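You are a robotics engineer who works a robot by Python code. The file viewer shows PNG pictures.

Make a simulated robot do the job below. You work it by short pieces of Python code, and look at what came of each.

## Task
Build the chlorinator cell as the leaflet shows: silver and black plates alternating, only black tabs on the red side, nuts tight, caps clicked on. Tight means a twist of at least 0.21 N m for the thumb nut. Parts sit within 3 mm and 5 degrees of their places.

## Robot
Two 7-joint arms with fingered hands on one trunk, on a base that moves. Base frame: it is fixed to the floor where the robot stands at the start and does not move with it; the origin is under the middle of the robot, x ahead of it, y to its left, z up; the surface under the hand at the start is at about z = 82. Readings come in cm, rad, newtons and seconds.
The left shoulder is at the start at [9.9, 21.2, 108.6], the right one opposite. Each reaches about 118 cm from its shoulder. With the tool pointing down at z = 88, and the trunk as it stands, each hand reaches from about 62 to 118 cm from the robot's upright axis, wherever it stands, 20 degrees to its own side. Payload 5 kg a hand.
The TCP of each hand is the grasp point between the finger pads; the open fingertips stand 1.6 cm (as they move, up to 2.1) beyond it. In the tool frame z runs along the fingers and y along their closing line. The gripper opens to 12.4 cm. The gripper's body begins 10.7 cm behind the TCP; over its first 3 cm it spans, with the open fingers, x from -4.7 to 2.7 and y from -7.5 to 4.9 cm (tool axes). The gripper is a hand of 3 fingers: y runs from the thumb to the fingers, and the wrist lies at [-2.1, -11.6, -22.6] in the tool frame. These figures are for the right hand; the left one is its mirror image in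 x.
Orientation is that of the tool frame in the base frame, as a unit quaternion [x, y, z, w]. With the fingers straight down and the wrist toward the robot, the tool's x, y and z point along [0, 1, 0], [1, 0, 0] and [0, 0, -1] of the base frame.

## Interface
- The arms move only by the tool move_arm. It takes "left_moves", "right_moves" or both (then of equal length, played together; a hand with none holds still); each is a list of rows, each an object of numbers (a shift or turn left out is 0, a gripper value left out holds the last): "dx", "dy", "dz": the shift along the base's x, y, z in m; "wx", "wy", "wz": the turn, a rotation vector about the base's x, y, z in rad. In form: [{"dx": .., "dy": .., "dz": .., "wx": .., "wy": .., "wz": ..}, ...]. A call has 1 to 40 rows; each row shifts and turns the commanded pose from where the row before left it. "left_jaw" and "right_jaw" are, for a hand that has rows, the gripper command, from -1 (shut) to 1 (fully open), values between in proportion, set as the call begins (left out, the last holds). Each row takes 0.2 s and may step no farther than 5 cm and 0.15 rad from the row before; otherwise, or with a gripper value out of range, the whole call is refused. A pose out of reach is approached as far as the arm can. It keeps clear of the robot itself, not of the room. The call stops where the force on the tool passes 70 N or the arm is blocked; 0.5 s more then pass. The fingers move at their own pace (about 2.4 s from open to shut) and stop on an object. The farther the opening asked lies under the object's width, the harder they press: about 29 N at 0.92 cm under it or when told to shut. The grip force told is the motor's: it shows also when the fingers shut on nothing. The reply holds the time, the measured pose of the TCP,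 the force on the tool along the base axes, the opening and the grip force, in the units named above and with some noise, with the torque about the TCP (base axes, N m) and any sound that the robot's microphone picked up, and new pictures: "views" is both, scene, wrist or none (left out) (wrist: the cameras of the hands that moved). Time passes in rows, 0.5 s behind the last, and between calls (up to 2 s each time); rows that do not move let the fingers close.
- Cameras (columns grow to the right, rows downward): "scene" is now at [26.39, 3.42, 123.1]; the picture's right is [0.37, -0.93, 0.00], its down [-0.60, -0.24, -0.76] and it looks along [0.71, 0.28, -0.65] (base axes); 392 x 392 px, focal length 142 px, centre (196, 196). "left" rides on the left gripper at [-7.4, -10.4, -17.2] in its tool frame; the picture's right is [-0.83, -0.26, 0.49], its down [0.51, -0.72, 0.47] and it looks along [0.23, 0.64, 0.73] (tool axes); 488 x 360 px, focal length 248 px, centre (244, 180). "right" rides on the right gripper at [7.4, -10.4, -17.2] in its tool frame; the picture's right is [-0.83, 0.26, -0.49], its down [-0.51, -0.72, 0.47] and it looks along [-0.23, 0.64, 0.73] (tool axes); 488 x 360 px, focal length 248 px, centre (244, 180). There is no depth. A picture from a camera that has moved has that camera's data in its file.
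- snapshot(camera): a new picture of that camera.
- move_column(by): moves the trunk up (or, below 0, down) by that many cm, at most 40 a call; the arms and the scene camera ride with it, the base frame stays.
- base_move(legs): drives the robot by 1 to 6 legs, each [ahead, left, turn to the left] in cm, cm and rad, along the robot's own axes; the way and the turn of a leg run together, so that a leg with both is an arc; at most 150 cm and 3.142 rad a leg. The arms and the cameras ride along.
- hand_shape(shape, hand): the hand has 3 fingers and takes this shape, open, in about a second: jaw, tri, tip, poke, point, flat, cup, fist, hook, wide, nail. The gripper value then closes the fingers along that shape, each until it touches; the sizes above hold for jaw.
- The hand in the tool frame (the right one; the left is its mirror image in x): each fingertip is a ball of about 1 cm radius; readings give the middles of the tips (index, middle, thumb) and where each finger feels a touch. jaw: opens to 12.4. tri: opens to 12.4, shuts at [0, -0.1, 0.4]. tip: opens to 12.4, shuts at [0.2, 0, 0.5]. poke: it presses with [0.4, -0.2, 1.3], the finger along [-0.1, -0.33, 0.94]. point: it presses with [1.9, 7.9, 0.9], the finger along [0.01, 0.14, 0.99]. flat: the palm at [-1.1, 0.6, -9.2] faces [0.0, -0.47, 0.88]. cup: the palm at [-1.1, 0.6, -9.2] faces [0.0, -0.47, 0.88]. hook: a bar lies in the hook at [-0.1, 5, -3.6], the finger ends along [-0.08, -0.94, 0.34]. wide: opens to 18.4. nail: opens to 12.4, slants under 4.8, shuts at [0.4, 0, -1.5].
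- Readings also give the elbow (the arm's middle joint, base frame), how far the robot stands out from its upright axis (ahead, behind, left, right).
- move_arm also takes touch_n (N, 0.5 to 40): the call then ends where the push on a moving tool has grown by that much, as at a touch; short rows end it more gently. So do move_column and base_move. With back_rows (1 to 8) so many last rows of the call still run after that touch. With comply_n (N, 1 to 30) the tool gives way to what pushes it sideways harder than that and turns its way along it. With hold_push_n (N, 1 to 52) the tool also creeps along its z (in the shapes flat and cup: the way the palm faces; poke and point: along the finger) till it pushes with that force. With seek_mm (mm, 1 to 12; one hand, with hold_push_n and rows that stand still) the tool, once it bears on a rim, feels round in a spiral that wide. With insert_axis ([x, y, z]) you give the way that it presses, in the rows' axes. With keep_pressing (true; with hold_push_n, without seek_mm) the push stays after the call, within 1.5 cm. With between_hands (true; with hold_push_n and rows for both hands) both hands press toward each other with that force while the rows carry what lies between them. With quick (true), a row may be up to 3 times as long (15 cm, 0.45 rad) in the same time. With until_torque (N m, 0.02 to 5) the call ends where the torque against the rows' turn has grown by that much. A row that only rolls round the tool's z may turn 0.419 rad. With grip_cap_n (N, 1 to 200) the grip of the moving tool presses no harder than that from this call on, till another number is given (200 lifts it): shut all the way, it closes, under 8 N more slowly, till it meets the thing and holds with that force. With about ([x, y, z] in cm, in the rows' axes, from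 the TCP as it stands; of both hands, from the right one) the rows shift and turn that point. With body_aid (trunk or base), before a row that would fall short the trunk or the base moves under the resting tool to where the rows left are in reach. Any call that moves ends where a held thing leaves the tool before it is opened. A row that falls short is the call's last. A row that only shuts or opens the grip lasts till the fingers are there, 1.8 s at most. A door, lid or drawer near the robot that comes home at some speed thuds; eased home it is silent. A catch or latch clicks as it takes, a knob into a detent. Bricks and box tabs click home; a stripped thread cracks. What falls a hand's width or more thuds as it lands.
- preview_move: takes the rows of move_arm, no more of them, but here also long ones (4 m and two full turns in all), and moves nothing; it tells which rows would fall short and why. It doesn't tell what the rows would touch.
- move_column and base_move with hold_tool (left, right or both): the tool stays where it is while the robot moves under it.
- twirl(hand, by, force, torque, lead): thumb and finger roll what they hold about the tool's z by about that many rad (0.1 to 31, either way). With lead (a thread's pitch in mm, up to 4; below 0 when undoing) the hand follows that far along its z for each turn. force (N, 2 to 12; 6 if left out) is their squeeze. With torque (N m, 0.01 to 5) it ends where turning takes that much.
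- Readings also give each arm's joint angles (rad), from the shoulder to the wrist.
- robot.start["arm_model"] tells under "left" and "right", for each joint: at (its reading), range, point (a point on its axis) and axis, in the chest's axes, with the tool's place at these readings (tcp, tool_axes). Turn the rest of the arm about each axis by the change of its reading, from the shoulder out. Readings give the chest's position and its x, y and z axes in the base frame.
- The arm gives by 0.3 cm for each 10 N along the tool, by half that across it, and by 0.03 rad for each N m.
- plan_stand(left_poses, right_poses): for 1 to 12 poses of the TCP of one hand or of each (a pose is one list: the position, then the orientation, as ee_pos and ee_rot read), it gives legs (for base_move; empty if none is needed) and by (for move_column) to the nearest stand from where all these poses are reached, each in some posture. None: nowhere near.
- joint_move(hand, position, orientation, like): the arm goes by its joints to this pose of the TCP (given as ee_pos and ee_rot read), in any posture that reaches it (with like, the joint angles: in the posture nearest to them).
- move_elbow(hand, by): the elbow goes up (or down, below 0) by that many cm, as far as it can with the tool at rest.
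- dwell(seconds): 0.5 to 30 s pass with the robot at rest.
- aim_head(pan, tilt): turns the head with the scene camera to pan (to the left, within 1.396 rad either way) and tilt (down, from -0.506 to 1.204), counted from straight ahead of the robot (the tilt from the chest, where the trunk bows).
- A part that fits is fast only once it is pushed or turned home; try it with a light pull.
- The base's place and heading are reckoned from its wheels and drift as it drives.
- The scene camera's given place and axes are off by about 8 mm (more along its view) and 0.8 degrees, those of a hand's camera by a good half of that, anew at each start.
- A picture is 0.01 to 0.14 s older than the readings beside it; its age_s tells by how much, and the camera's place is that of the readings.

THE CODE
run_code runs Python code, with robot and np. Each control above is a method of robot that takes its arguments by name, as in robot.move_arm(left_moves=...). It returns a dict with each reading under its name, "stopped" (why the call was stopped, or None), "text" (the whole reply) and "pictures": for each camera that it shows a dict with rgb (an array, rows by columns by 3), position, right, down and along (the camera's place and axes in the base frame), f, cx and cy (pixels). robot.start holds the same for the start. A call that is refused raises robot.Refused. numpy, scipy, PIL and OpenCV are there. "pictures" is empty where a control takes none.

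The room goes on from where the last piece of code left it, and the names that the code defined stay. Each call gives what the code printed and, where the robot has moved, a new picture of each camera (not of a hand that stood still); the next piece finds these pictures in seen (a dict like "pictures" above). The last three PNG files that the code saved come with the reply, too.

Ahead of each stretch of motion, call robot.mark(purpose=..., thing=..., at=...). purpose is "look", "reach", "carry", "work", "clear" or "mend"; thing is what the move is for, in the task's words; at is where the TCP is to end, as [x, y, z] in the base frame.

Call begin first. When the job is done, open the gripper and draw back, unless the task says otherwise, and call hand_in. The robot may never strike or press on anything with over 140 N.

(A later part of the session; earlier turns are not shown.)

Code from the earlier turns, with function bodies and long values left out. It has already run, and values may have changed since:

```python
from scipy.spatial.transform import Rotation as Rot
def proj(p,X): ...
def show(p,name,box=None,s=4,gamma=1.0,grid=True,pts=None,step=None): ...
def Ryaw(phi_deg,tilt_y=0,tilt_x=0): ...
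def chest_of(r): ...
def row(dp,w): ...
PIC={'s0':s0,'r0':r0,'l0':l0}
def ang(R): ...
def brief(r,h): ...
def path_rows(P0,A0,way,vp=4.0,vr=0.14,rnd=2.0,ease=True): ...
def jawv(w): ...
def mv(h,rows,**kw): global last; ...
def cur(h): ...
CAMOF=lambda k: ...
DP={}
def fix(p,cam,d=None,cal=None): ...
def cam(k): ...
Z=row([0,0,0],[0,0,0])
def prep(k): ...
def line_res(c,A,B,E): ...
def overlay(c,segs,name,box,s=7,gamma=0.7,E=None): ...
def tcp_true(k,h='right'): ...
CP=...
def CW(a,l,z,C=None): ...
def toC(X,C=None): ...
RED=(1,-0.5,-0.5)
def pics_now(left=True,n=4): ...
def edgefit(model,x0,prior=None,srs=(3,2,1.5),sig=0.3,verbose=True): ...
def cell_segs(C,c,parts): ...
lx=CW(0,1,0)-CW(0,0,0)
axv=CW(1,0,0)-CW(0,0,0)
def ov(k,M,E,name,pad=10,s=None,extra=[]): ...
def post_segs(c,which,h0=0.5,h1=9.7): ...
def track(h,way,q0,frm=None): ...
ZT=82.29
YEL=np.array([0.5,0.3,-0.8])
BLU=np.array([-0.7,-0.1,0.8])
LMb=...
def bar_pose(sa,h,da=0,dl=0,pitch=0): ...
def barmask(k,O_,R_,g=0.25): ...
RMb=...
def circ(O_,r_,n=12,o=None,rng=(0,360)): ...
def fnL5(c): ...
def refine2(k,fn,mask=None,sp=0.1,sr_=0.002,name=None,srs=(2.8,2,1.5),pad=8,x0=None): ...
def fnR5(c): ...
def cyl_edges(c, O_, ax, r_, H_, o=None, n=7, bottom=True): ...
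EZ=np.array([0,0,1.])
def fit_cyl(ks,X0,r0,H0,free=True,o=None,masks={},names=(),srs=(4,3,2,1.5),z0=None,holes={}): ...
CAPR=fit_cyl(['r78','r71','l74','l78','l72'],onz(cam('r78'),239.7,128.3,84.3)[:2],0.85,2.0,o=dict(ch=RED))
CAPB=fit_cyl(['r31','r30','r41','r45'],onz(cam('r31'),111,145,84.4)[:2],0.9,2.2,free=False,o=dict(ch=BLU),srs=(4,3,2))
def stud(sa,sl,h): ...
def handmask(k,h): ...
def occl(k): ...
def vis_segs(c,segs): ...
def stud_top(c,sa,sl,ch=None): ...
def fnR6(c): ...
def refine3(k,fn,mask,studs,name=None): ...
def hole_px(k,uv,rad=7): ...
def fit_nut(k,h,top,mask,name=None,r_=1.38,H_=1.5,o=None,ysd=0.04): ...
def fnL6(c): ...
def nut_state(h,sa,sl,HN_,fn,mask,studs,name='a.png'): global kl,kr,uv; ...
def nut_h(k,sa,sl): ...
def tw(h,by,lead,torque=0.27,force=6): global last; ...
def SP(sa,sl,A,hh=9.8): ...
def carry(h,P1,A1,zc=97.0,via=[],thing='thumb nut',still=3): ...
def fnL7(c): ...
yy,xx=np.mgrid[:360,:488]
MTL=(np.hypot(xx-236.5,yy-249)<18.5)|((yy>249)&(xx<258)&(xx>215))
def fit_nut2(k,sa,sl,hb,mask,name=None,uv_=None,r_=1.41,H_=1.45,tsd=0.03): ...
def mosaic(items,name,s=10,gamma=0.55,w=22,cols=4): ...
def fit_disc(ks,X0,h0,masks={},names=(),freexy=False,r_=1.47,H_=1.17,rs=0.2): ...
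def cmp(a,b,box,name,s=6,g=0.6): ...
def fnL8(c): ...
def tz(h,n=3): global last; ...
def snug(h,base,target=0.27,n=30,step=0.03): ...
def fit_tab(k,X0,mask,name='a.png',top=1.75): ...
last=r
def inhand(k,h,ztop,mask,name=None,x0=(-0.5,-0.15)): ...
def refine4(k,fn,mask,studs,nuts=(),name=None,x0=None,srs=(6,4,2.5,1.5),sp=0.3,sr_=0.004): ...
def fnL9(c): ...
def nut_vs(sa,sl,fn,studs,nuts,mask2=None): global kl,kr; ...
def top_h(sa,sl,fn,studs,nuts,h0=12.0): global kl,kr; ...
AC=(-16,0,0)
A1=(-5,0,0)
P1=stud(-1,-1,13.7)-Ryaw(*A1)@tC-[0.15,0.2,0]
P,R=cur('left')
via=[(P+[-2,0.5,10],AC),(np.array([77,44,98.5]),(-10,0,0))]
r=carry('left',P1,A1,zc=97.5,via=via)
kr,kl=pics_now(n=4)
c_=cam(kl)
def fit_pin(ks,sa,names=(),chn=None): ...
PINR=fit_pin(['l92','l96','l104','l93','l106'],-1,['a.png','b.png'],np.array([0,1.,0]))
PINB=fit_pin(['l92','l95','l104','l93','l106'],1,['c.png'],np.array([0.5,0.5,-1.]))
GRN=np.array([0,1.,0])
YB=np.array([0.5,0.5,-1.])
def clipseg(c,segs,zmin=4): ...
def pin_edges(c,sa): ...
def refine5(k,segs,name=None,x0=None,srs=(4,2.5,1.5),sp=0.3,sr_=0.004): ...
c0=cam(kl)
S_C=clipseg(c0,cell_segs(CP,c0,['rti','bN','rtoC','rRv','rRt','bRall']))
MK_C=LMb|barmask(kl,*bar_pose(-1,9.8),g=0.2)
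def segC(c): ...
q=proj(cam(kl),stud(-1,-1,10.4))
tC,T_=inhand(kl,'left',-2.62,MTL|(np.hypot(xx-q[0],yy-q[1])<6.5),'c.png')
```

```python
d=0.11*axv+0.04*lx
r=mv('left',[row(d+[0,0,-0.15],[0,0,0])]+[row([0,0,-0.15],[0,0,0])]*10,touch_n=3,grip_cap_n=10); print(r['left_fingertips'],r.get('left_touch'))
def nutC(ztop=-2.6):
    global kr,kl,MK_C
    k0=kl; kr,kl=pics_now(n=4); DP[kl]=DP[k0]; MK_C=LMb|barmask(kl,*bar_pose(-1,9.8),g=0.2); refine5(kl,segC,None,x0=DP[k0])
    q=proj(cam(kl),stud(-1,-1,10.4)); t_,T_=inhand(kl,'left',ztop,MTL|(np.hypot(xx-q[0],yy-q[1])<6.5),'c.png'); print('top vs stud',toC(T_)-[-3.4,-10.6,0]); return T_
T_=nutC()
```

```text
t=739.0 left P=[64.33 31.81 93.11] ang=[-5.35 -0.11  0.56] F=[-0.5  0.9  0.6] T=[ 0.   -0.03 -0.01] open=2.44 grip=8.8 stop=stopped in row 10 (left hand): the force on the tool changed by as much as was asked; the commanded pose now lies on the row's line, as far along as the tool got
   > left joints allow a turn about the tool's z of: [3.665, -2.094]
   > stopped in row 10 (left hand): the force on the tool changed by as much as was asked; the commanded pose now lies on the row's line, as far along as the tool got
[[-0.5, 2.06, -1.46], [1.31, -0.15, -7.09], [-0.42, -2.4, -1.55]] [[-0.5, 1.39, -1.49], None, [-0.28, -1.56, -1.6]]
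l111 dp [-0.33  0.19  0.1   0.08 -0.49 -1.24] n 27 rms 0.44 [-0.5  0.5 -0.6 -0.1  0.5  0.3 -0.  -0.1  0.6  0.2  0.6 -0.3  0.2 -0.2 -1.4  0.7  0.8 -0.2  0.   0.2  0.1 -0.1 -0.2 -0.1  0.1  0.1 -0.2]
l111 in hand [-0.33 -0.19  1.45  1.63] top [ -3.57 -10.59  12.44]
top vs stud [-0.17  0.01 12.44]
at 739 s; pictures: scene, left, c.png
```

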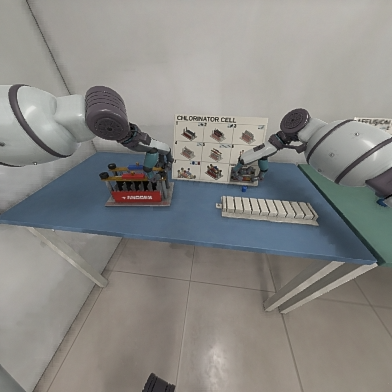

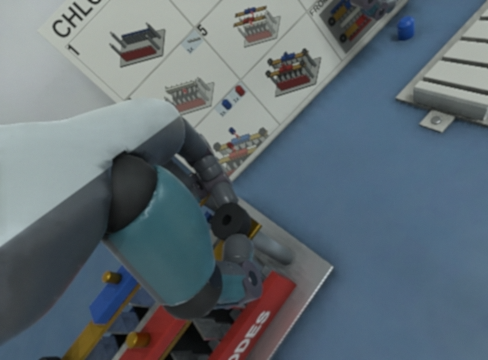

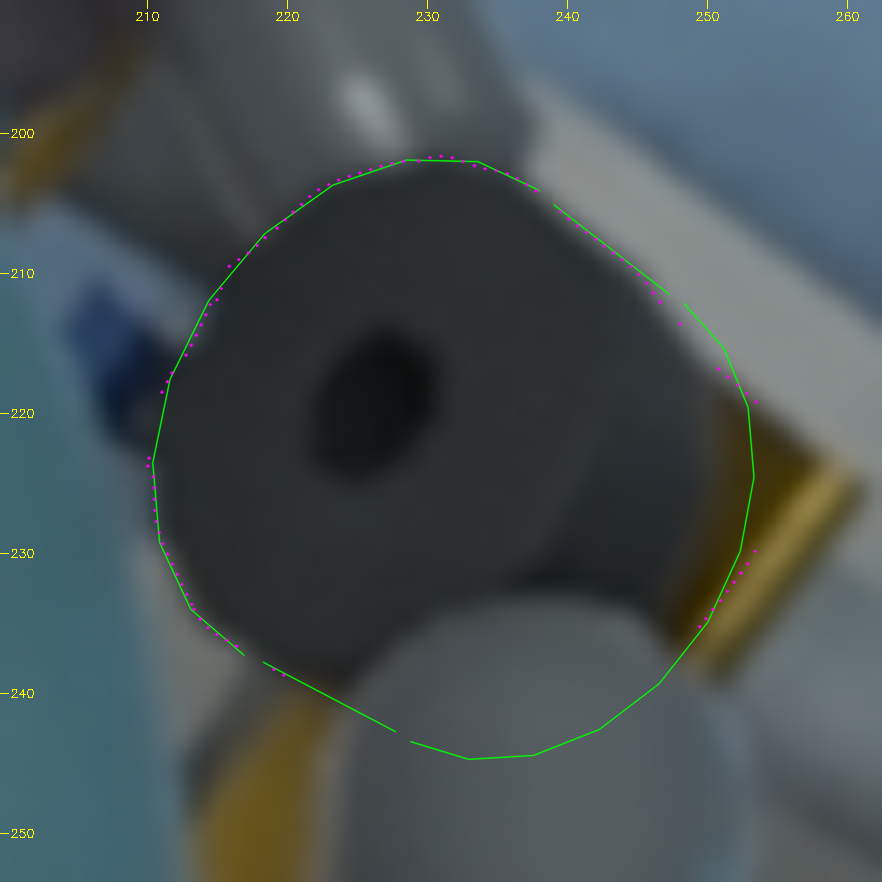

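```python
robot.mark(purpose='work',thing='thumb nut on the near right stud',at=list(map(float,cur('left')[0]-[0,0,0.25])))
r=tw('left',15.5,0.7); print(r['left_fingertips'])
def topC(h0=12.0):
    global kr,kl,MK_C
    k0=kl; kr,kl=pics_now(n=4); DP[kl]=DP[k0]; MK_C=LMb|barmask(kl,*bar_pose(-1,9.8),g=0.2); refine5(kl,segC,None,x0=DP[k0])
    x=fit_disc([kl],stud(-1,-1,11),CP['z0']+h0,masks={kl:MTL|((xx>247)&(yy>217))},names=['b.png'],r_=1.44,H_=1.14,rs=0.03); P,R=tcp_true(kl,'left'); print('top in tool',R.T@(np.r_[x[:3]]-P)); return x
x=topC()
```

```text
t=796.4 left P=[64.48 31.85 92.78] ang=[-5.35 -0.11  0.56] F=[-1.2 -1.  -0.2] T=[-0.04 -0.02 -0.02] open=3.24 grip=0.1 stop=None
   > fingers rolled: 15.481
   > strokes: 29
    fingers rolled: 15.481 | strokes: 29
[[-0.46, 2.52, -1.45], [1.21, -0.39, -6.14], [-0.27, -2.68, -1.68]]
l112 dp [-0.38  0.31  0.08  0.12 -0.42 -1.11] n 26 rms 0.39 [ 0.4 -0.7 -0.1  0.5  0.2  0.  -0.1  0.3  0.2  0.4 -0.1  0.4 -0.2 -0.7  0.9  0.9 -0.1  0.1  0.2  0.  -0.2 -0.2 -0.   0.2  0.2 -0.2]
['l112'] xy [64.13 31.47] top z 94.99 h 11.81 above table 12.70 r,H [1.47 1.13] rms 0.31 n 82
top in tool [-0.27 -0.13 -2.19]
at 796 s; pictures: scene, left, b.png
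```

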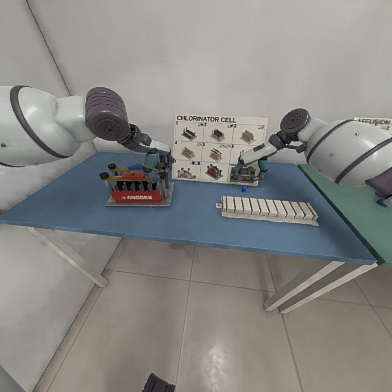

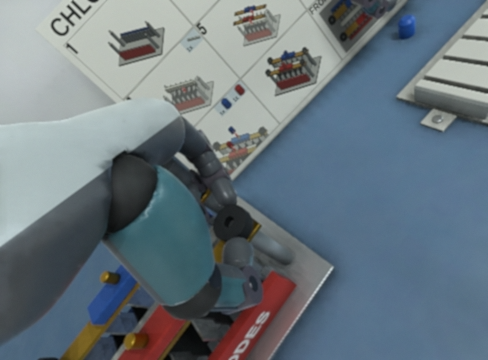

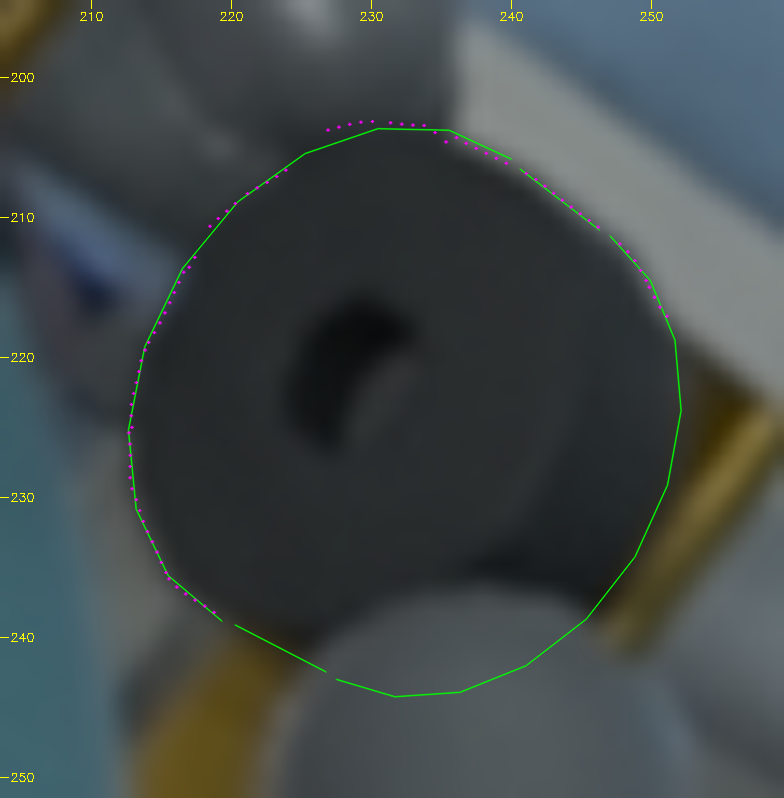

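```python
r=mv('left',[Z],grip_cap_n=25)
r=tw('left',6,0.7,torque=0.1,force=10); print(r['left_fingertips'])
x=topC(11.8)
```

```text
t=796.8 left P=[64.5  31.85 92.78] ang=[-5.35 -0.11  0.56] F=[-0.5  0.4 -0.9] T=[-0.01  0.03  0.  ] open=3.44 grip=0.1 stop=None
   > left joints allow a turn about the tool's z of: [3.665, -2.094]
t=811.6 left P=[64.41 31.95 92.77] ang=[-5.35 -0.11  0.56] F=[-1.1 -0.2  0.1] T=[ 0.   -0.01  0.  ] open=2.7 grip=0.1 stop=the twist at the wrist rose to the torque asked for
   > fingers rolled: 3.351
   > strokes: 6
   > stopped: the twist at the wrist rose to the torque asked for
    fingers rolled: 3.351 | strokes: 6 | stopped: the twist at the wrist rose to the torque asked for
[[-1.42, 2.29, -1.42], [1.27, -0.51, -6.14], [0.72, -2.39, -1.68]]
l113 dp [-0.36  0.18  0.02  0.28 -0.23 -1.06] n 26 rms 0.45 [ 0.1 -0.9  0.1 -0.3  0.1  0.1  0.   0.3  0.1  0.4 -0.2  0.6 -0.1 -1.3  0.9  1.  -0.2  0.1  0.2 -0.  -0.2 -0.2 -0.   0.2  0.1 -0.3]
['l113'] xy [64.14 31.45] top z 94.9 h 11.72 above table 12.61 r,H [1.46 1.14] rms 0.22 n 81
top in tool [-0.25 -0.11 -2.15]
at 812 s; pictures: scene, b.png
```

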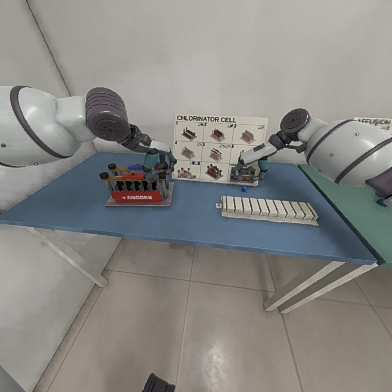

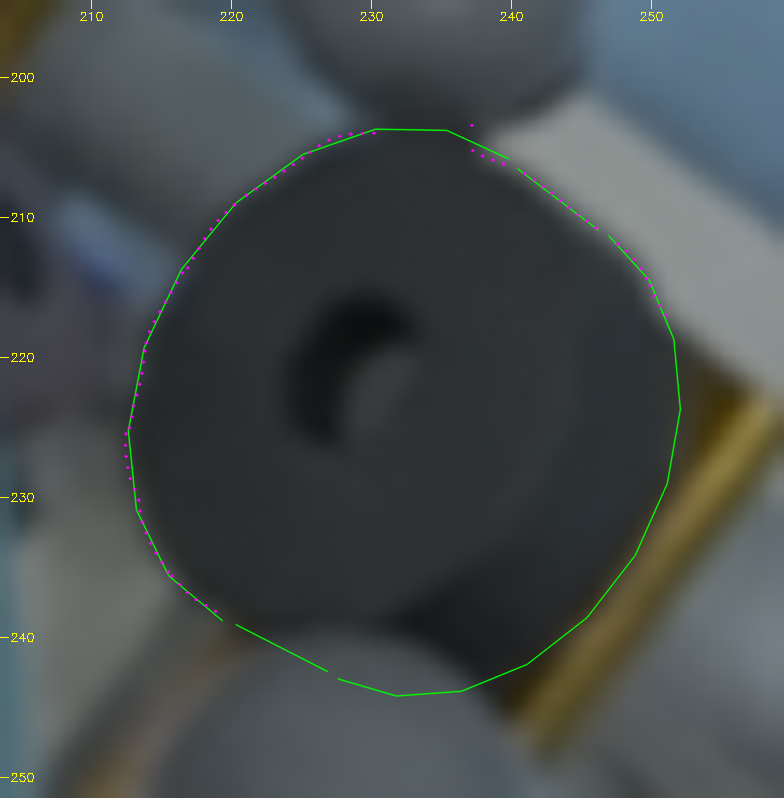

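```python
r=mv('left',[Z],jaw=jawv(3.3)); print(r['left_fingertips'])
r=mv('left',[Z]*3,jaw=-1,grip_cap_n=25); print(r['left_fingertips'],r.get('left_touch'))
b=(2*tz('left',2)+r['left_torque'][2])/3
r=snug('left',b,target=0.31,n=36); t_=tz('left',4); print(r['left_elbow'])
kr,kl=pics_now(n=3); show(PIC[kl],'a.png',(170,160,300,340),s=6,gamma=0.6)
```

```text
t=812.1 left P=[64.41 31.95 92.77] ang=[-5.35 -0.11  0.56] F=[ 0.1 -0.3  0.8] T=[-0.03 -0.01  0.01] open=3.27 grip=0.1 stop=None
   > left joints allow a turn about the tool's z of: [3.84, -2.094]
[[-0.52, 2.66, -1.42], [1.28, -0.48, -5.7], [-0.4, -2.74, -1.59]]
t=813.9 left P=[64.36 31.92 92.76] ang=[-5.51  0.06  0.41] F=[-2.6 -0.9 -0.6] T=[ 0.05 -0.04 -0.14] open=2.27 grip=24.8 stop=None
   > left joints allow a turn about the tool's z of: [3.84, -2.094]
[[-0.62, 2.03, -1.52], [1.39, -0.4, -6.9], [-0.19, -2.41, -1.77]] [[-0.27, 1.38, -1.53], None, [-0.37, -1.62, -1.73]]
   Tz [-0.1, -0.13] mean -0.115 F [-2.07, -0.88, -0.28] touch [[-0.37, 1.39, -1.55], None, [-0.45, -1.63, -1.66]]
t=824.2 left P=[64.66 31.59 92.85] ang=[-63.98   0.53  -0.24] F=[-2.9  0.5 -1. ] T=[-0.01 -0.06  0.4 ] open=2.19 grip=24.6 stop=stopped in row 36 (left hand): the torque grew by the amount asked; the commanded pose is now the measured one
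   > left joints allow a turn about the tool's z of: [2.793, -3.142]
   > stopped in row 36 (left hand): the torque grew by the amount asked; the commanded pose is now the measured one
[[-0.62, 2.03, -1.52], [1.33, -0.34, -7.11], [-0.42, -2.26, -1.71]] [[-0.62, 1.31, -1.43], None, [-0.35, -1.57, -1.68]]
   Tz [0.41, 0.46, 0.46, 0.44] mean 0.443 F [-1.86, -0.57, 0.19] touch [[-0.45, 1.38, -1.46], None, [-0.24, -1.63, -1.71]]
[24.6, 66.91, 109.22]
at 826 s; pictures: scene, left, a.png
```

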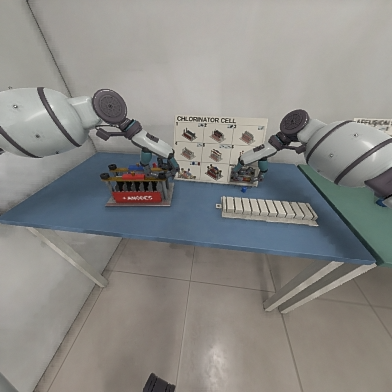

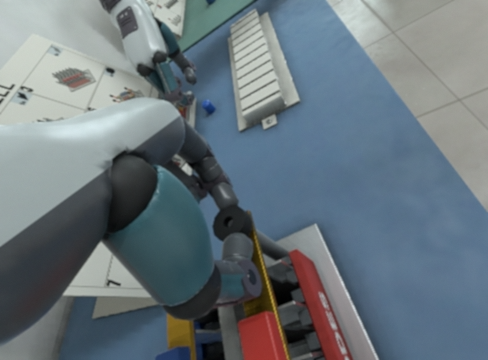

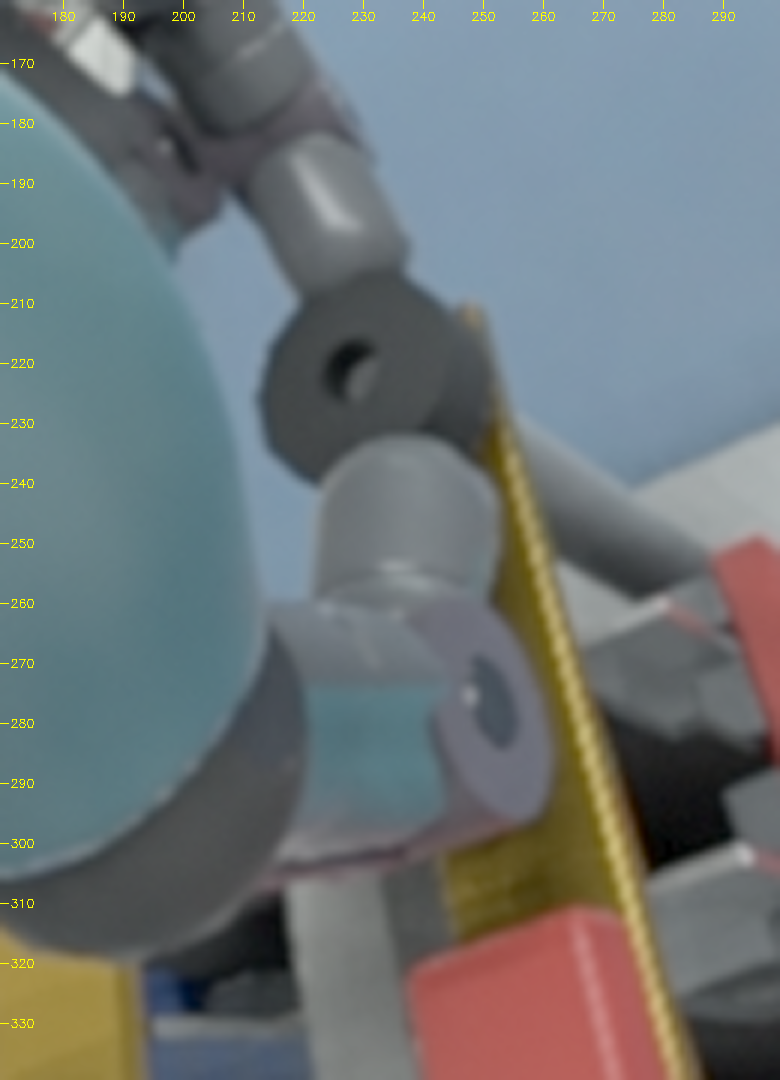

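```python
xb=fit_cyl([kr],CAPB[:2],0.9,2.2,free=True,masks={kr:RMb},names=['a.png'],o=dict(ch=BLU))
xr=fit_cyl(['l103','l104','l92','l93'],CAPR[:2],0.9,2.2,free=True,o=dict(ch=np.array(RED)))
Xb=np.r_[xb[:2],ZT+1.1]; Xr=np.r_[xr[:2],ZT+1.1]
mosaic([(kr,Xb),('l110',Xb),('l88',Xr),('l108',Xr),('l109',Xr),('r96',Xr)],'b.png',s=7,w=26,cols=3,gamma=0.7)
mosaic([('l92',CW(3.47,0.08,12.2)),('l92',CW(-3.5,0,12.2)),('r96',CW(3.47,0.08,12.2)),('r96',CW(-3.5,0,12.2)),('l110',CW(3.47,0.08,12.2)),('l87',CW(-3.5,0,12.2))],'c.png',s=9,w=20,cols=3,gamma=0.7)
print(cur('right')[0],ang(cur('right')[1]))
```

```text
['r123'] [82.84  1.49  0.96  2.01] rms 0.18 n 81
['l103', 'l104', 'l92', 'l93'] [85.98 51.91  0.89  2.21] rms 0.37 n 208
[83.37  1.54 87.15] [101.69  -0.3    0.18]
at 826 s; pictures: a.png, b.png, c.png
```

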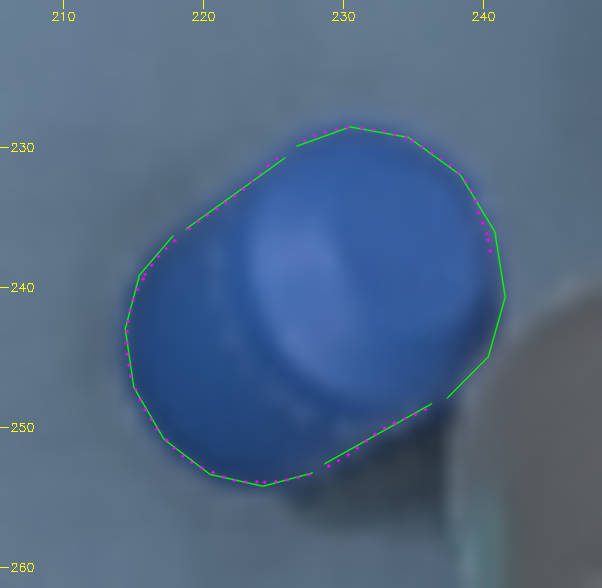

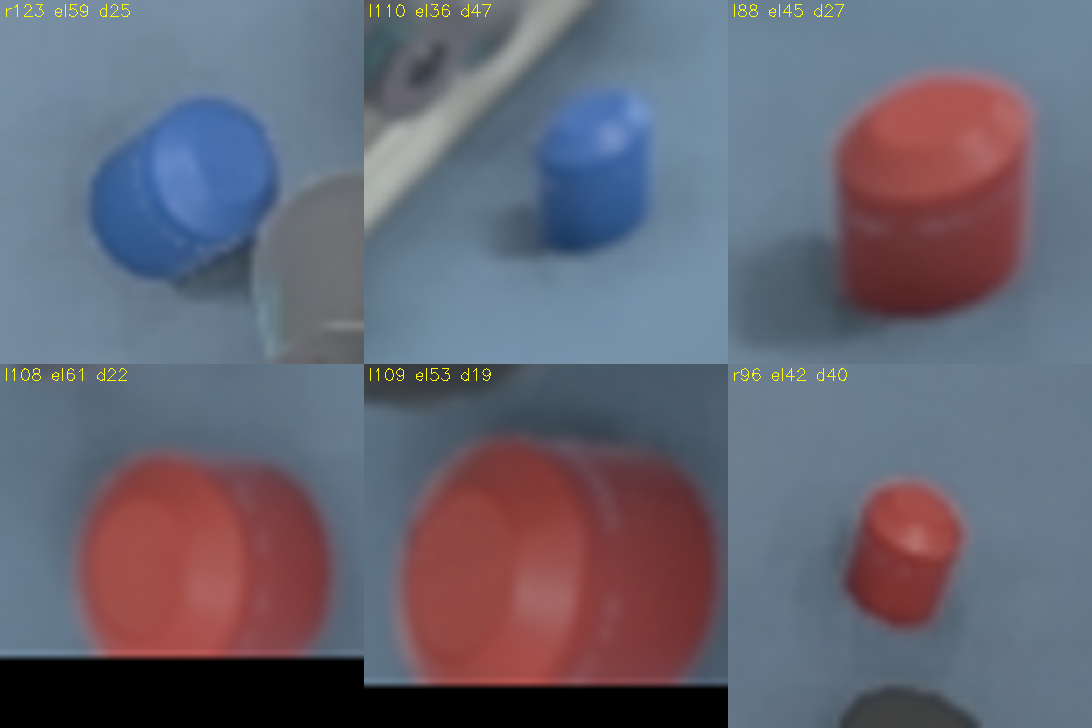

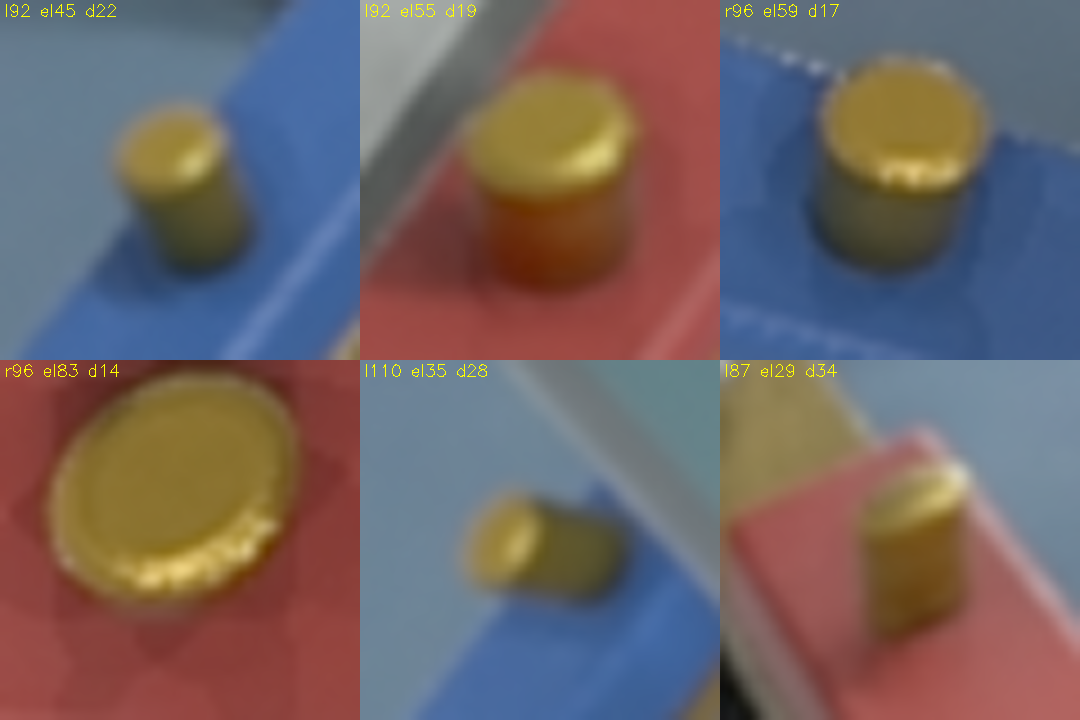

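```python
ch=chest_of(last); P,R=cur('left'); A=ang(R); AR=(-35,0,0)
CL=np.array([-0.45,-0.18,0]); CR_=np.array([0.45,-0.15,0])
PhR=np.r_[xr[:2],ZT+3.2]-Ryaw(*AR)@CL
wl=[(P+[0,0,5.2],A),(np.array([76,45,98.3]),(-48,0,0)),(PhR+[-1,0,6],(-36,0,0)),(PhR,AR)]
q=track('left',wl,np.array(last['left_joint angles']))
AcB=(102,0,0); PgB=np.r_[xb[:2],ZT]-Ryaw(*AcB)@CR_
robot.mark(purpose='reach',thing='red cap (left hand) and blue cap (right hand)',at=list(map(float,PhR)))
a=[Z]*2+path_rows(P,A,wl,vp=3.5,vr=0.13,rnd=2.5)+[Z]*2
Pr,Rr=cur('right'); b=path_rows(Pr,ang(Rr),[(PgB+[0,0,2.2],AcB)],vp=1.0); b=[Z]*(len(a)-len(b)-2)+b+[Z]*2
r=robot.move_arm(left_moves=a,right_moves=b,left_jaw=jawv(3.4),right_jaw=jawv(3.1)); last=r; brief(r,'left'); brief(r,'right'); print(r['left_elbow'],r['left_fingertips'],r['right_fingertips'])
kr,kl=pics_now(n=4)
xb=fit_cyl([kr],xb[:2],0.94,2.03,free=True,masks={kr:RMb},names=['a.png'],o=dict(ch=BLU))
xr=fit_cyl([kl],xr[:2],0.94,2.03,free=True,masks={kl:LMb},names=['b.png'],o=dict(ch=np.array(RED)),srs=(6,4,3,2,1.5))
for k_,h_,x_ in ((kr,'right',xb),(kl,'left',xr)):
    P,R=tcp_true(k_,h_); print(h_,'cap bottom in tool',R.T@(np.r_[x_[:2],ZT]-P))
```

```text
left q [ 1.77  1.05 -0.9   1.25  1.6  -1.21 -0.54] err 0.00 margin 0.79 worst 0.52 elbow [ 35.  61. 100.] wrist [ 78.  61. 108.] camclear 9.9
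t=830.9 left P=[86.59 52.39 85.58] ang=[-35.74  -0.31   0.16] F=[-1.4  0.7  0.1] T=[0.01 0.   0.  ] open=3.46 grip=0.1 stop=None
   > left joints allow a turn about the tool's z of: [1.222, -3.491]
   > right joints allow a turn about the tool's z of: [3.84, -1.92]
t=830.9 right P=[83.18  1.7  84.68] ang=[101.71  -0.32   0.26] F=[ 0.5  0.3 -0.1] T=[ 0.02 -0.02 -0.02] open=3.07 grip=0.0 stop=None
   > left joints allow a turn about the tool's z of: [1.222, -3.491]
   > right joints allow a turn about the tool's z of: [3.84, -1.92]
[34.45, 62.49, 107.33] [[-0.45, 2.7, -1.52], [1.32, -0.44, -5.69], [-0.33, -2.9, -1.6]] [[0.44, 2.48, -1.31], [-1.35, -0.44, -5.7], [0.3, -2.66, -1.55]]
['r124'] [82.92  1.62  0.95  2.08] rms 0.14 n 69
['l115'] [85.88 51.96  0.99  2.  ] rms 0.12 n 76
right cap bottom in tool [ 0.48 -0.07  2.33]
left cap bottom in tool [-0.6  -0.37  3.08]
at 831 s; pictures: scene, right, left, a.png, b.png
```

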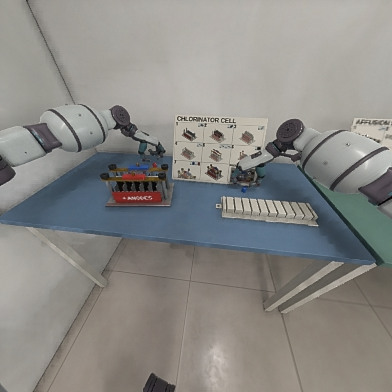

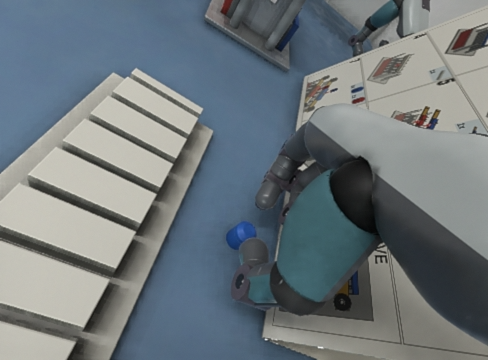

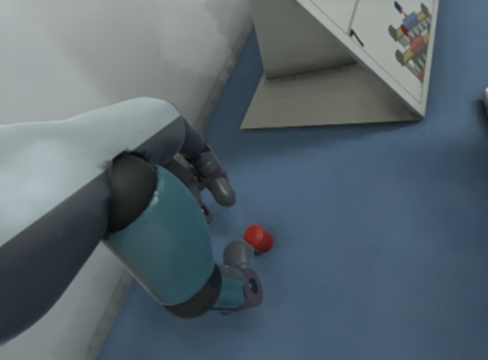

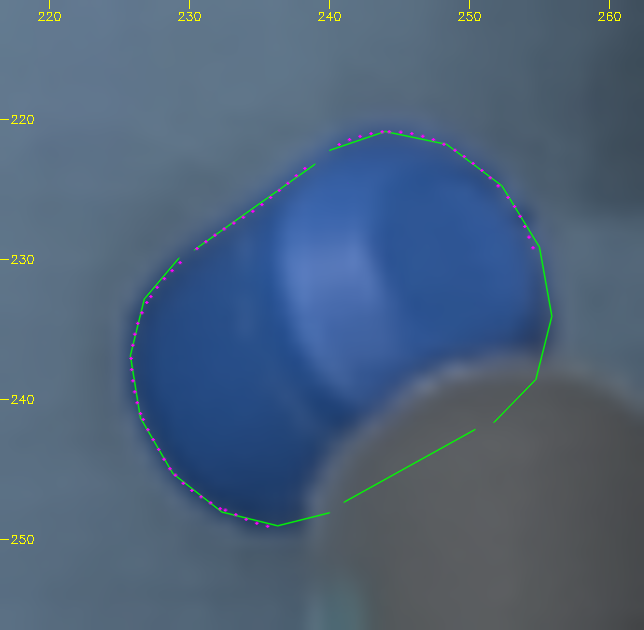

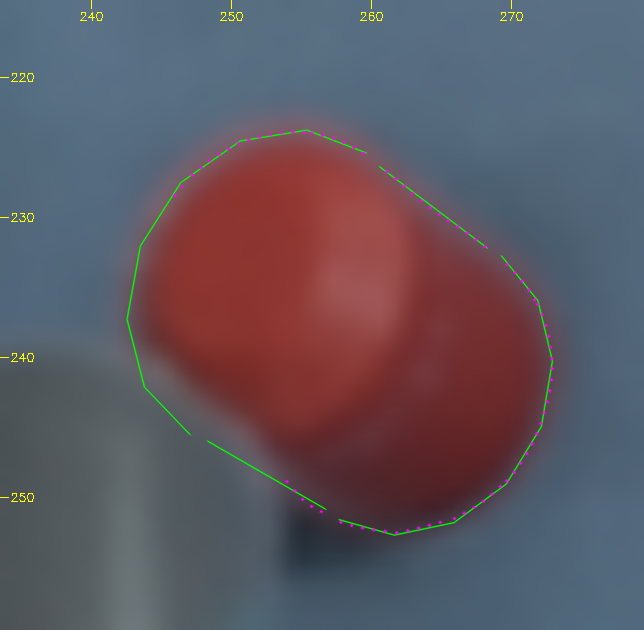

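```python
CL=np.array([-0.42,-0.15,0]); CR_=np.array([0.42,-0.13,0])
def rows_to(k,h,Pt,At,n=4):
    P,R=tcp_true(k,h); d=Pt-P; w=Rot.from_matrix(Ryaw(*At)@R.T).as_rotvec()
    return [row(d*[1,1,0.15],w)]+[row(d*[0,0,f],[0,0,0]) for f in (0.3,0.25,0.2,0.1)]+[Z]*2
AR=(-35.5,0,0); PgR=np.r_[xr[:2],ZT-0.25]-Ryaw(*AR)@CL; PgB=np.r_[xb[:2],ZT-0.25]-Ryaw(*AcB)@CR_
robot.mark(purpose='reach',thing='red cap (left hand) and blue cap (right hand)',at=list(map(float,PgB)))
r=robot.move_arm(left_moves=rows_to(kl,'left',PgR,AR),right_moves=rows_to(kr,'right',PgB,AcB),touch_n=4); last=r; brief(r,'left'); brief(r,'right'); print(r.get('left_touch'),r.get('right_touch'))
kr,kl=pics_now(n=4)
MTR=(np.hypot(xx-252,yy-252)<17.5)|((yy>252)&(xx>232)&(xx<275))
xb2=fit_cyl([kr],xb[:2],0.95,2.05,free=False,masks={kr:MTR},names=['a.png'],o=dict(ch=BLU))
xr2=fit_cyl([kl],xr[:2],0.97,2.02,free=False,masks={kl:MTL},names=['b.png'],o=dict(ch=np.array(RED)))
for k_,h_,x_ in ((kr,'right',xb2),(kl,'left',xr2)):
    P,R=tcp_true(k_,h_); print(h_,'cap bottom in tool',R.T@(np.r_[x_[:2],ZT]-P))
```

```text
t=832.9 left P=[86.31 52.41 82.24] ang=[-35.38   0.31  -0.16] F=[-0.4  0.5  0.1] T=[-0.01  0.    0.  ] open=3.46 grip=0.1 stop=None
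   > left joints allow a turn about the tool's z of: [1.222, -3.491]
   > right joints allow a turn about the tool's z of: [3.84, -1.92]
t=832.9 right P=[83.17  1.82 81.81] ang=[102.29   0.33  -0.15] F=[-1.   0.6 -0.1] T=[-0.03 -0.01  0.01] open=3.07 grip=0.0 stop=None
   > left joints allow a turn about the tool's z of: [1.222, -3.491]
   > right joints allow a turn about the tool's z of: [3.84, -1.92]
None None
['r125'] [82.89  1.56  0.96  2.05] rms 0.37 n 92
['l116'] [85.86 52.    0.98  2.02] rms 0.22 n 87
right cap bottom in tool [ 0.46 -0.19 -0.42]
left cap bottom in tool [-0.4  -0.12 -0.21]
at 833 s; pictures: scene, right, left, a.png, b.png
```

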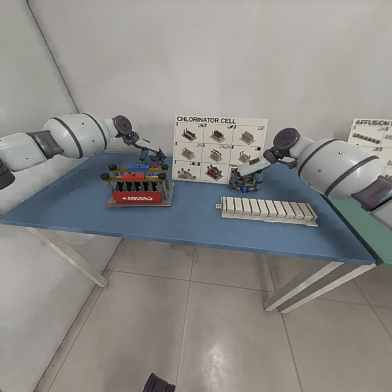

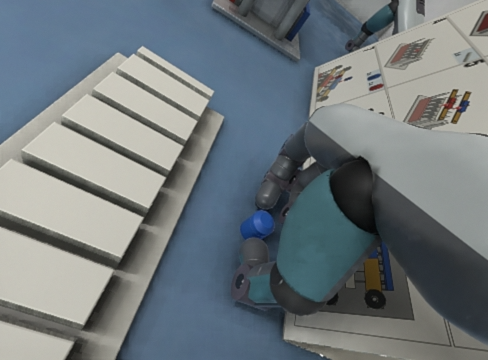

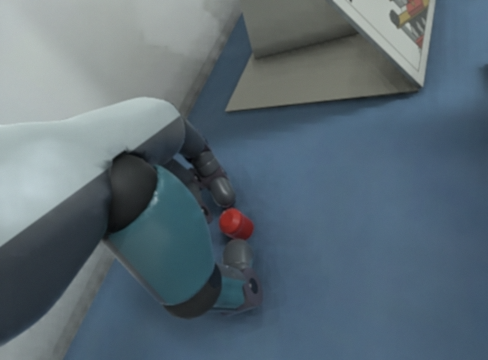

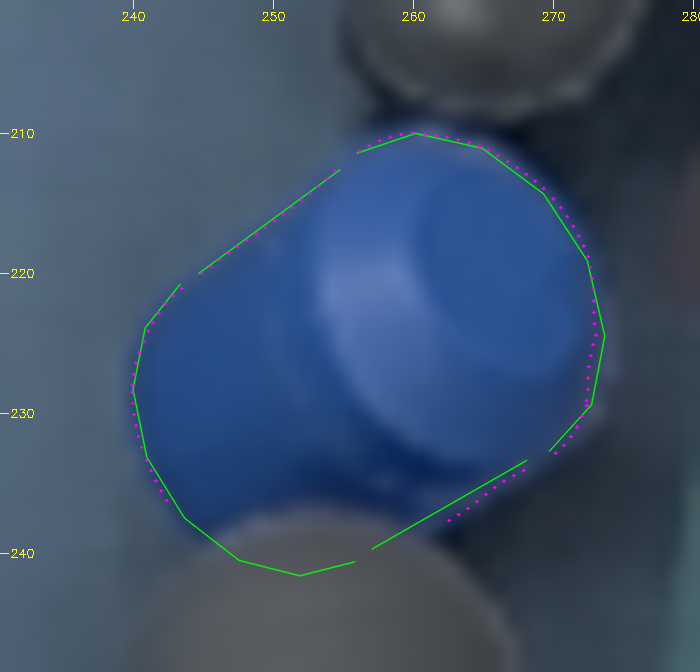

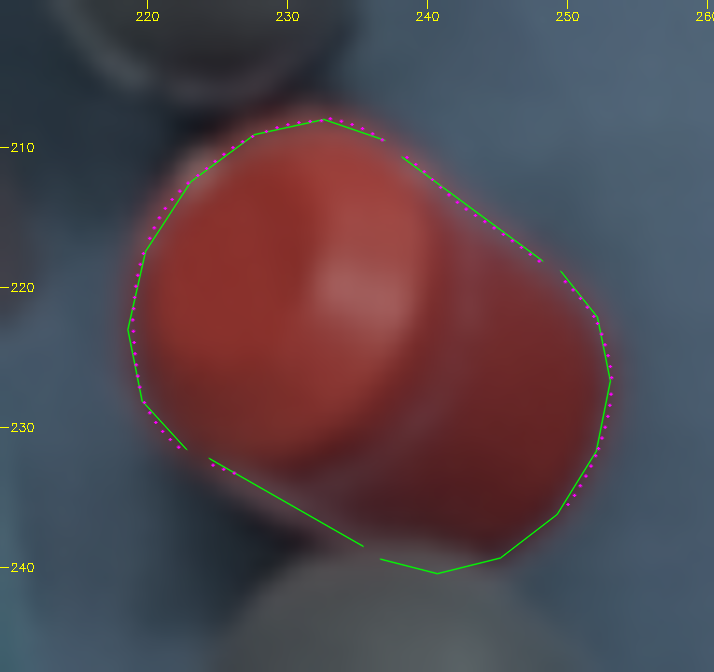

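```python
r=robot.move_arm(left_moves=[Z]*6,right_moves=[row([0,0,0.12],[0,0,0])]+[Z]*5,left_jaw=-1,right_jaw=-1,grip_cap_n=7); last=r; brief(r,'left'); brief(r,'right'); print(r['left_fingertips'],r.get('left_touch'),r['right_fingertips'],r.get('right_touch'))
kr,kl=pics_now(n=4)
show(PIC[kr],'a.png',(215,175,305,275),s=8,gamma=0.6); show(PIC[kl],'b.png',(190,175,280,275),s=8,gamma=0.6)
```

```text
t=834.5 left P=[86.29 52.42 82.25] ang=[-35.23   0.15  -0.21] F=[-0.2 -0.1 -0.3] T=[ 0.02 -0.01  0.  ] open=1.43 grip=6.5 stop=None
   > left joints allow a turn about the tool's z of: [1.222, -3.491]
   > right joints allow a turn about the tool's z of: [3.84, -1.92]
t=834.5 right P=[83.19  1.9  82.05] ang=[102.29   0.33  -0.15] F=[-0.8  0.4  0.3] T=[ 0.01  0.03 -0.01] open=1.55 grip=7.2 stop=None
   > left joints allow a turn about the tool's z of: [1.222, -3.491]
   > right joints allow a turn about the tool's z of: [3.84, -1.92]
[[-0.47, 1.54, -1.56], [1.26, -0.48, -6.24], [-0.31, -2.07, -1.71]] [[-0.49, 0.76, -1.5], None, [-0.38, -1.2, -1.67]] [[0.58, 1.52, -1.47], [-1.25, -0.5, -6.44], [0.29, -2.05, -1.72]] [[0.56, 0.78, -1.48], None, [0.3, -1.19, -1.66]]
at 834 s; pictures: scene, right, left, a.png, b.png
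```

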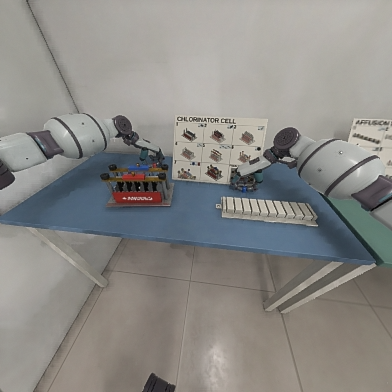

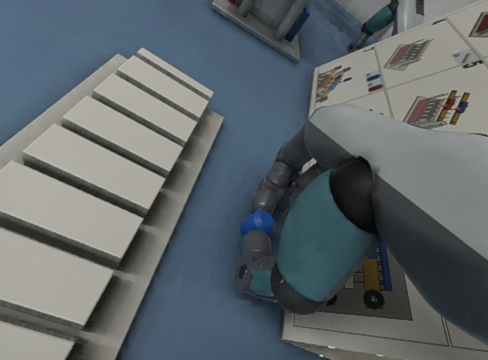

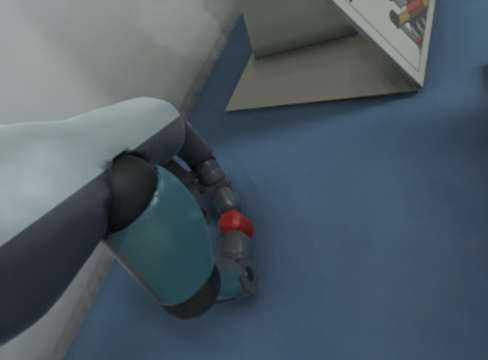

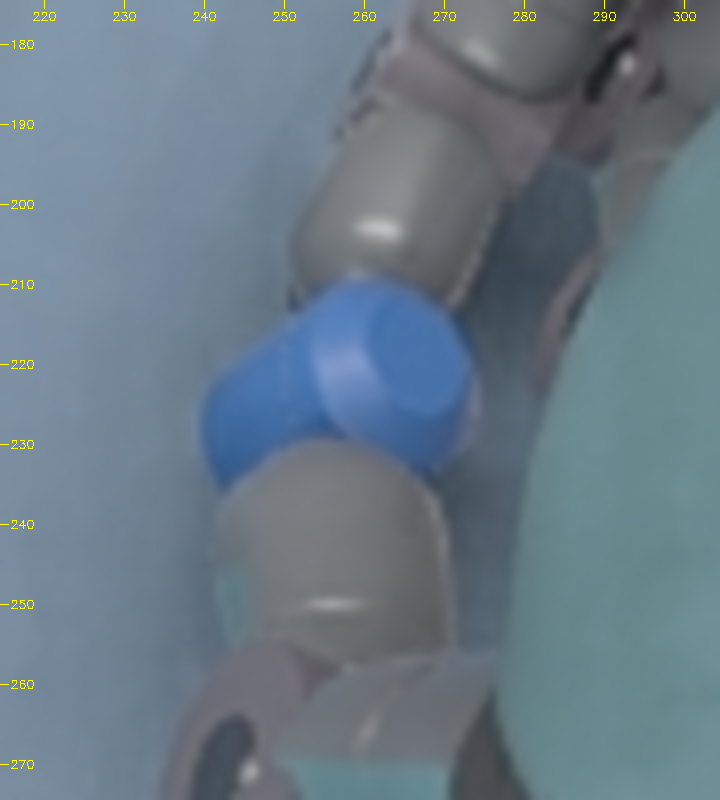

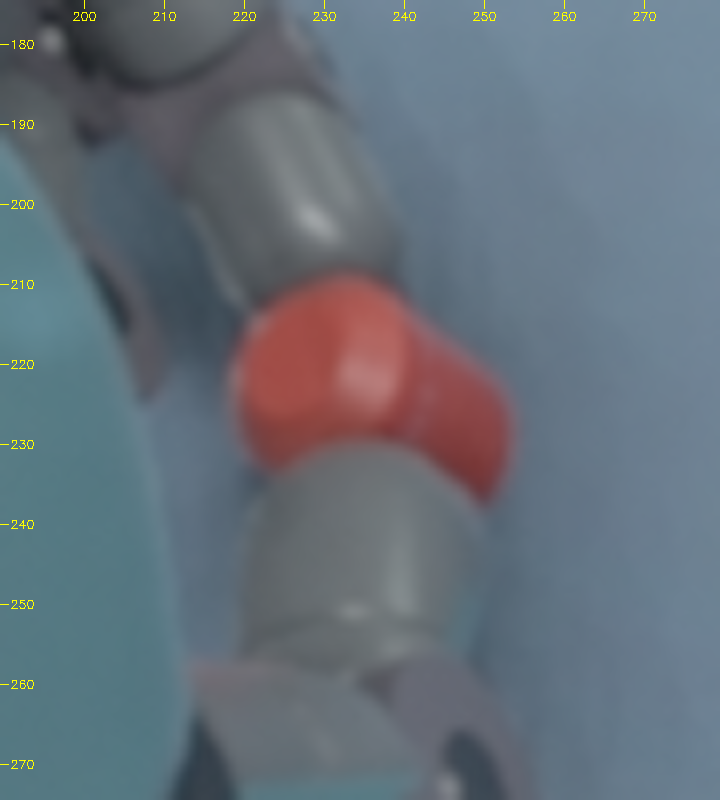

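```python
MTR2=(np.hypot(xx-256,yy-244)<16.5)|((yy>244)&(xx>238)&(xx<275)); MTL2=(np.hypot(xx-235,yy-245)<17)|((yy>245)&(xx>215)&(xx<254))
xb3=fit_cyl([kr],xb2[:2],0.95,2.05,free=False,masks={kr:MTR2},names=['a.png'],o=dict(ch=BLU))
xr3=fit_cyl([kl],xr2[:2],0.97,2.02,free=False,masks={kl:MTL2},names=['b.png'],o=dict(ch=np.array(RED)))
P,R=tcp_true(kr,'right'); HB=R.T@(np.r_[xb3[:2],ZT]-P); P,R=tcp_true(kl,'left'); HR=R.T@(np.r_[xr3[:2],ZT]-P); print(HB,HR); KB0,KR0=kr,kl
ch=chest_of(last); A2=(100,0,0); P2=CW(PINB[0],PINB[1],13.8)-Ryaw(*A2)@HB
Pr,Rr=cur('right'); Pl,Rl=cur('left'); up=np.array([0,0,2.4])
wr=[(Pr+[-2,4,11],AcB),(np.array([73,24,98.8]),(101,0,0)),(np.r_[P2[:2]-[0,0.5],98.6],A2),(P2,A2)]
AW=(-30,0,0); PW=np.array([58.5,64,98.]); wl=[(Pl+[-1.5,2,11],AR),(np.array([74,61,98.5]),(-33,0,0)),(PW,AW)]
q=track('right',wr,np.array(last['right_joint angles'])); q=track('left',wl,np.array(last['left_joint angles']))
lift=[row([0,0,0.8],[0,0,0])]*3
a=lift+path_rows(Pr+up,ang(Rr),wr,vp=3.0,vr=0.12,rnd=2.5)+[Z]*3; b=lift+path_rows(Pl+up,ang(Rl),wl,vp=3.0,vr=0.12,rnd=2.5); b+=[Z]*(len(a)-len(b)); print(len(a),len(b))
robot.mark(purpose='carry',thing='blue cap to the blue terminal; red cap alongside',at=list(map(float,P2)))
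r=robot.move_arm(right_moves=a,left_moves=b); last=r; brief(r,'left'); brief(r,'right'); print(r['left_fingertips'],r.get('left_touch'),r['right_fingertips'],r.get('right_touch'),r['left_elbow'],r['right_elbow'])
kr,kl=pics_now(n=4); print(kr,kl)
```

```text
['r126'] [82.73  1.68  0.95  2.05] rms 0.39 n 80
['l117'] [85.76 52.09  0.98  2.02] rms 0.33 n 85
[ 0.44 -0.05 -0.31] [-0.39 -0.23 -0.2 ]
   right q [ 2.17 -0.23 -1.27  1.09  1.69 -1.24 -0.46] err 0.00 margin 0.18 worst 0.18 elbow [ 56.  -7. 109.] wrist [ 71.  33. 119.] camclear 10.1
   left q [ 1.72  1.75 -0.92  1.73  2.   -1.16 -0.55] err 0.00 margin 0.79 worst 0.66 elbow [  6.  69. 113.] wrist [ 50.  72. 121.] camclear 10.0
25 25
t=839.9 left P=[58.4  63.99 98.2 ] ang=[-30.41   0.27   0.24] F=[-0.9  0.1 -0.2] T=[-0.04  0.    0.01] open=1.37 grip=7.4 stop=None
   > left joints allow a turn about the tool's z of: [1.396, -1.92]
   > right joints allow a turn about the tool's z of: [1.92, -0.524]
t=839.9 right P=[66.89 44.13 96.73] ang=[99.87 -0.21  0.25] F=[-0.1 -0.6 -0.4] T=[-0.01  0.    0.01] open=1.45 grip=7.0 stop=None
   > left joints allow a turn about the tool's z of: [1.396, -1.92]
   > right joints allow a turn about the tool's z of: [1.92, -0.524]
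[[-0.58, 1.48, -1.53], [1.31, -0.31, -7.11], [-0.31, -2.07, -1.71]] [[-0.49, 0.87, -1.51], None, [-0.37, -1.24, -1.64]] [[0.58, 1.52, -1.47], [-1.34, -0.38, -7.05], [0.45, -2.11, -1.74]] [[0.58, 0.9, -1.51], None, [0.43, -1.21, -1.72]] [6.78, 68.85, 109.01] [55.63, -8.27, 115.17]
r127 l118
at 840 s; pictures: scene, right, left, a.png, b.png
```

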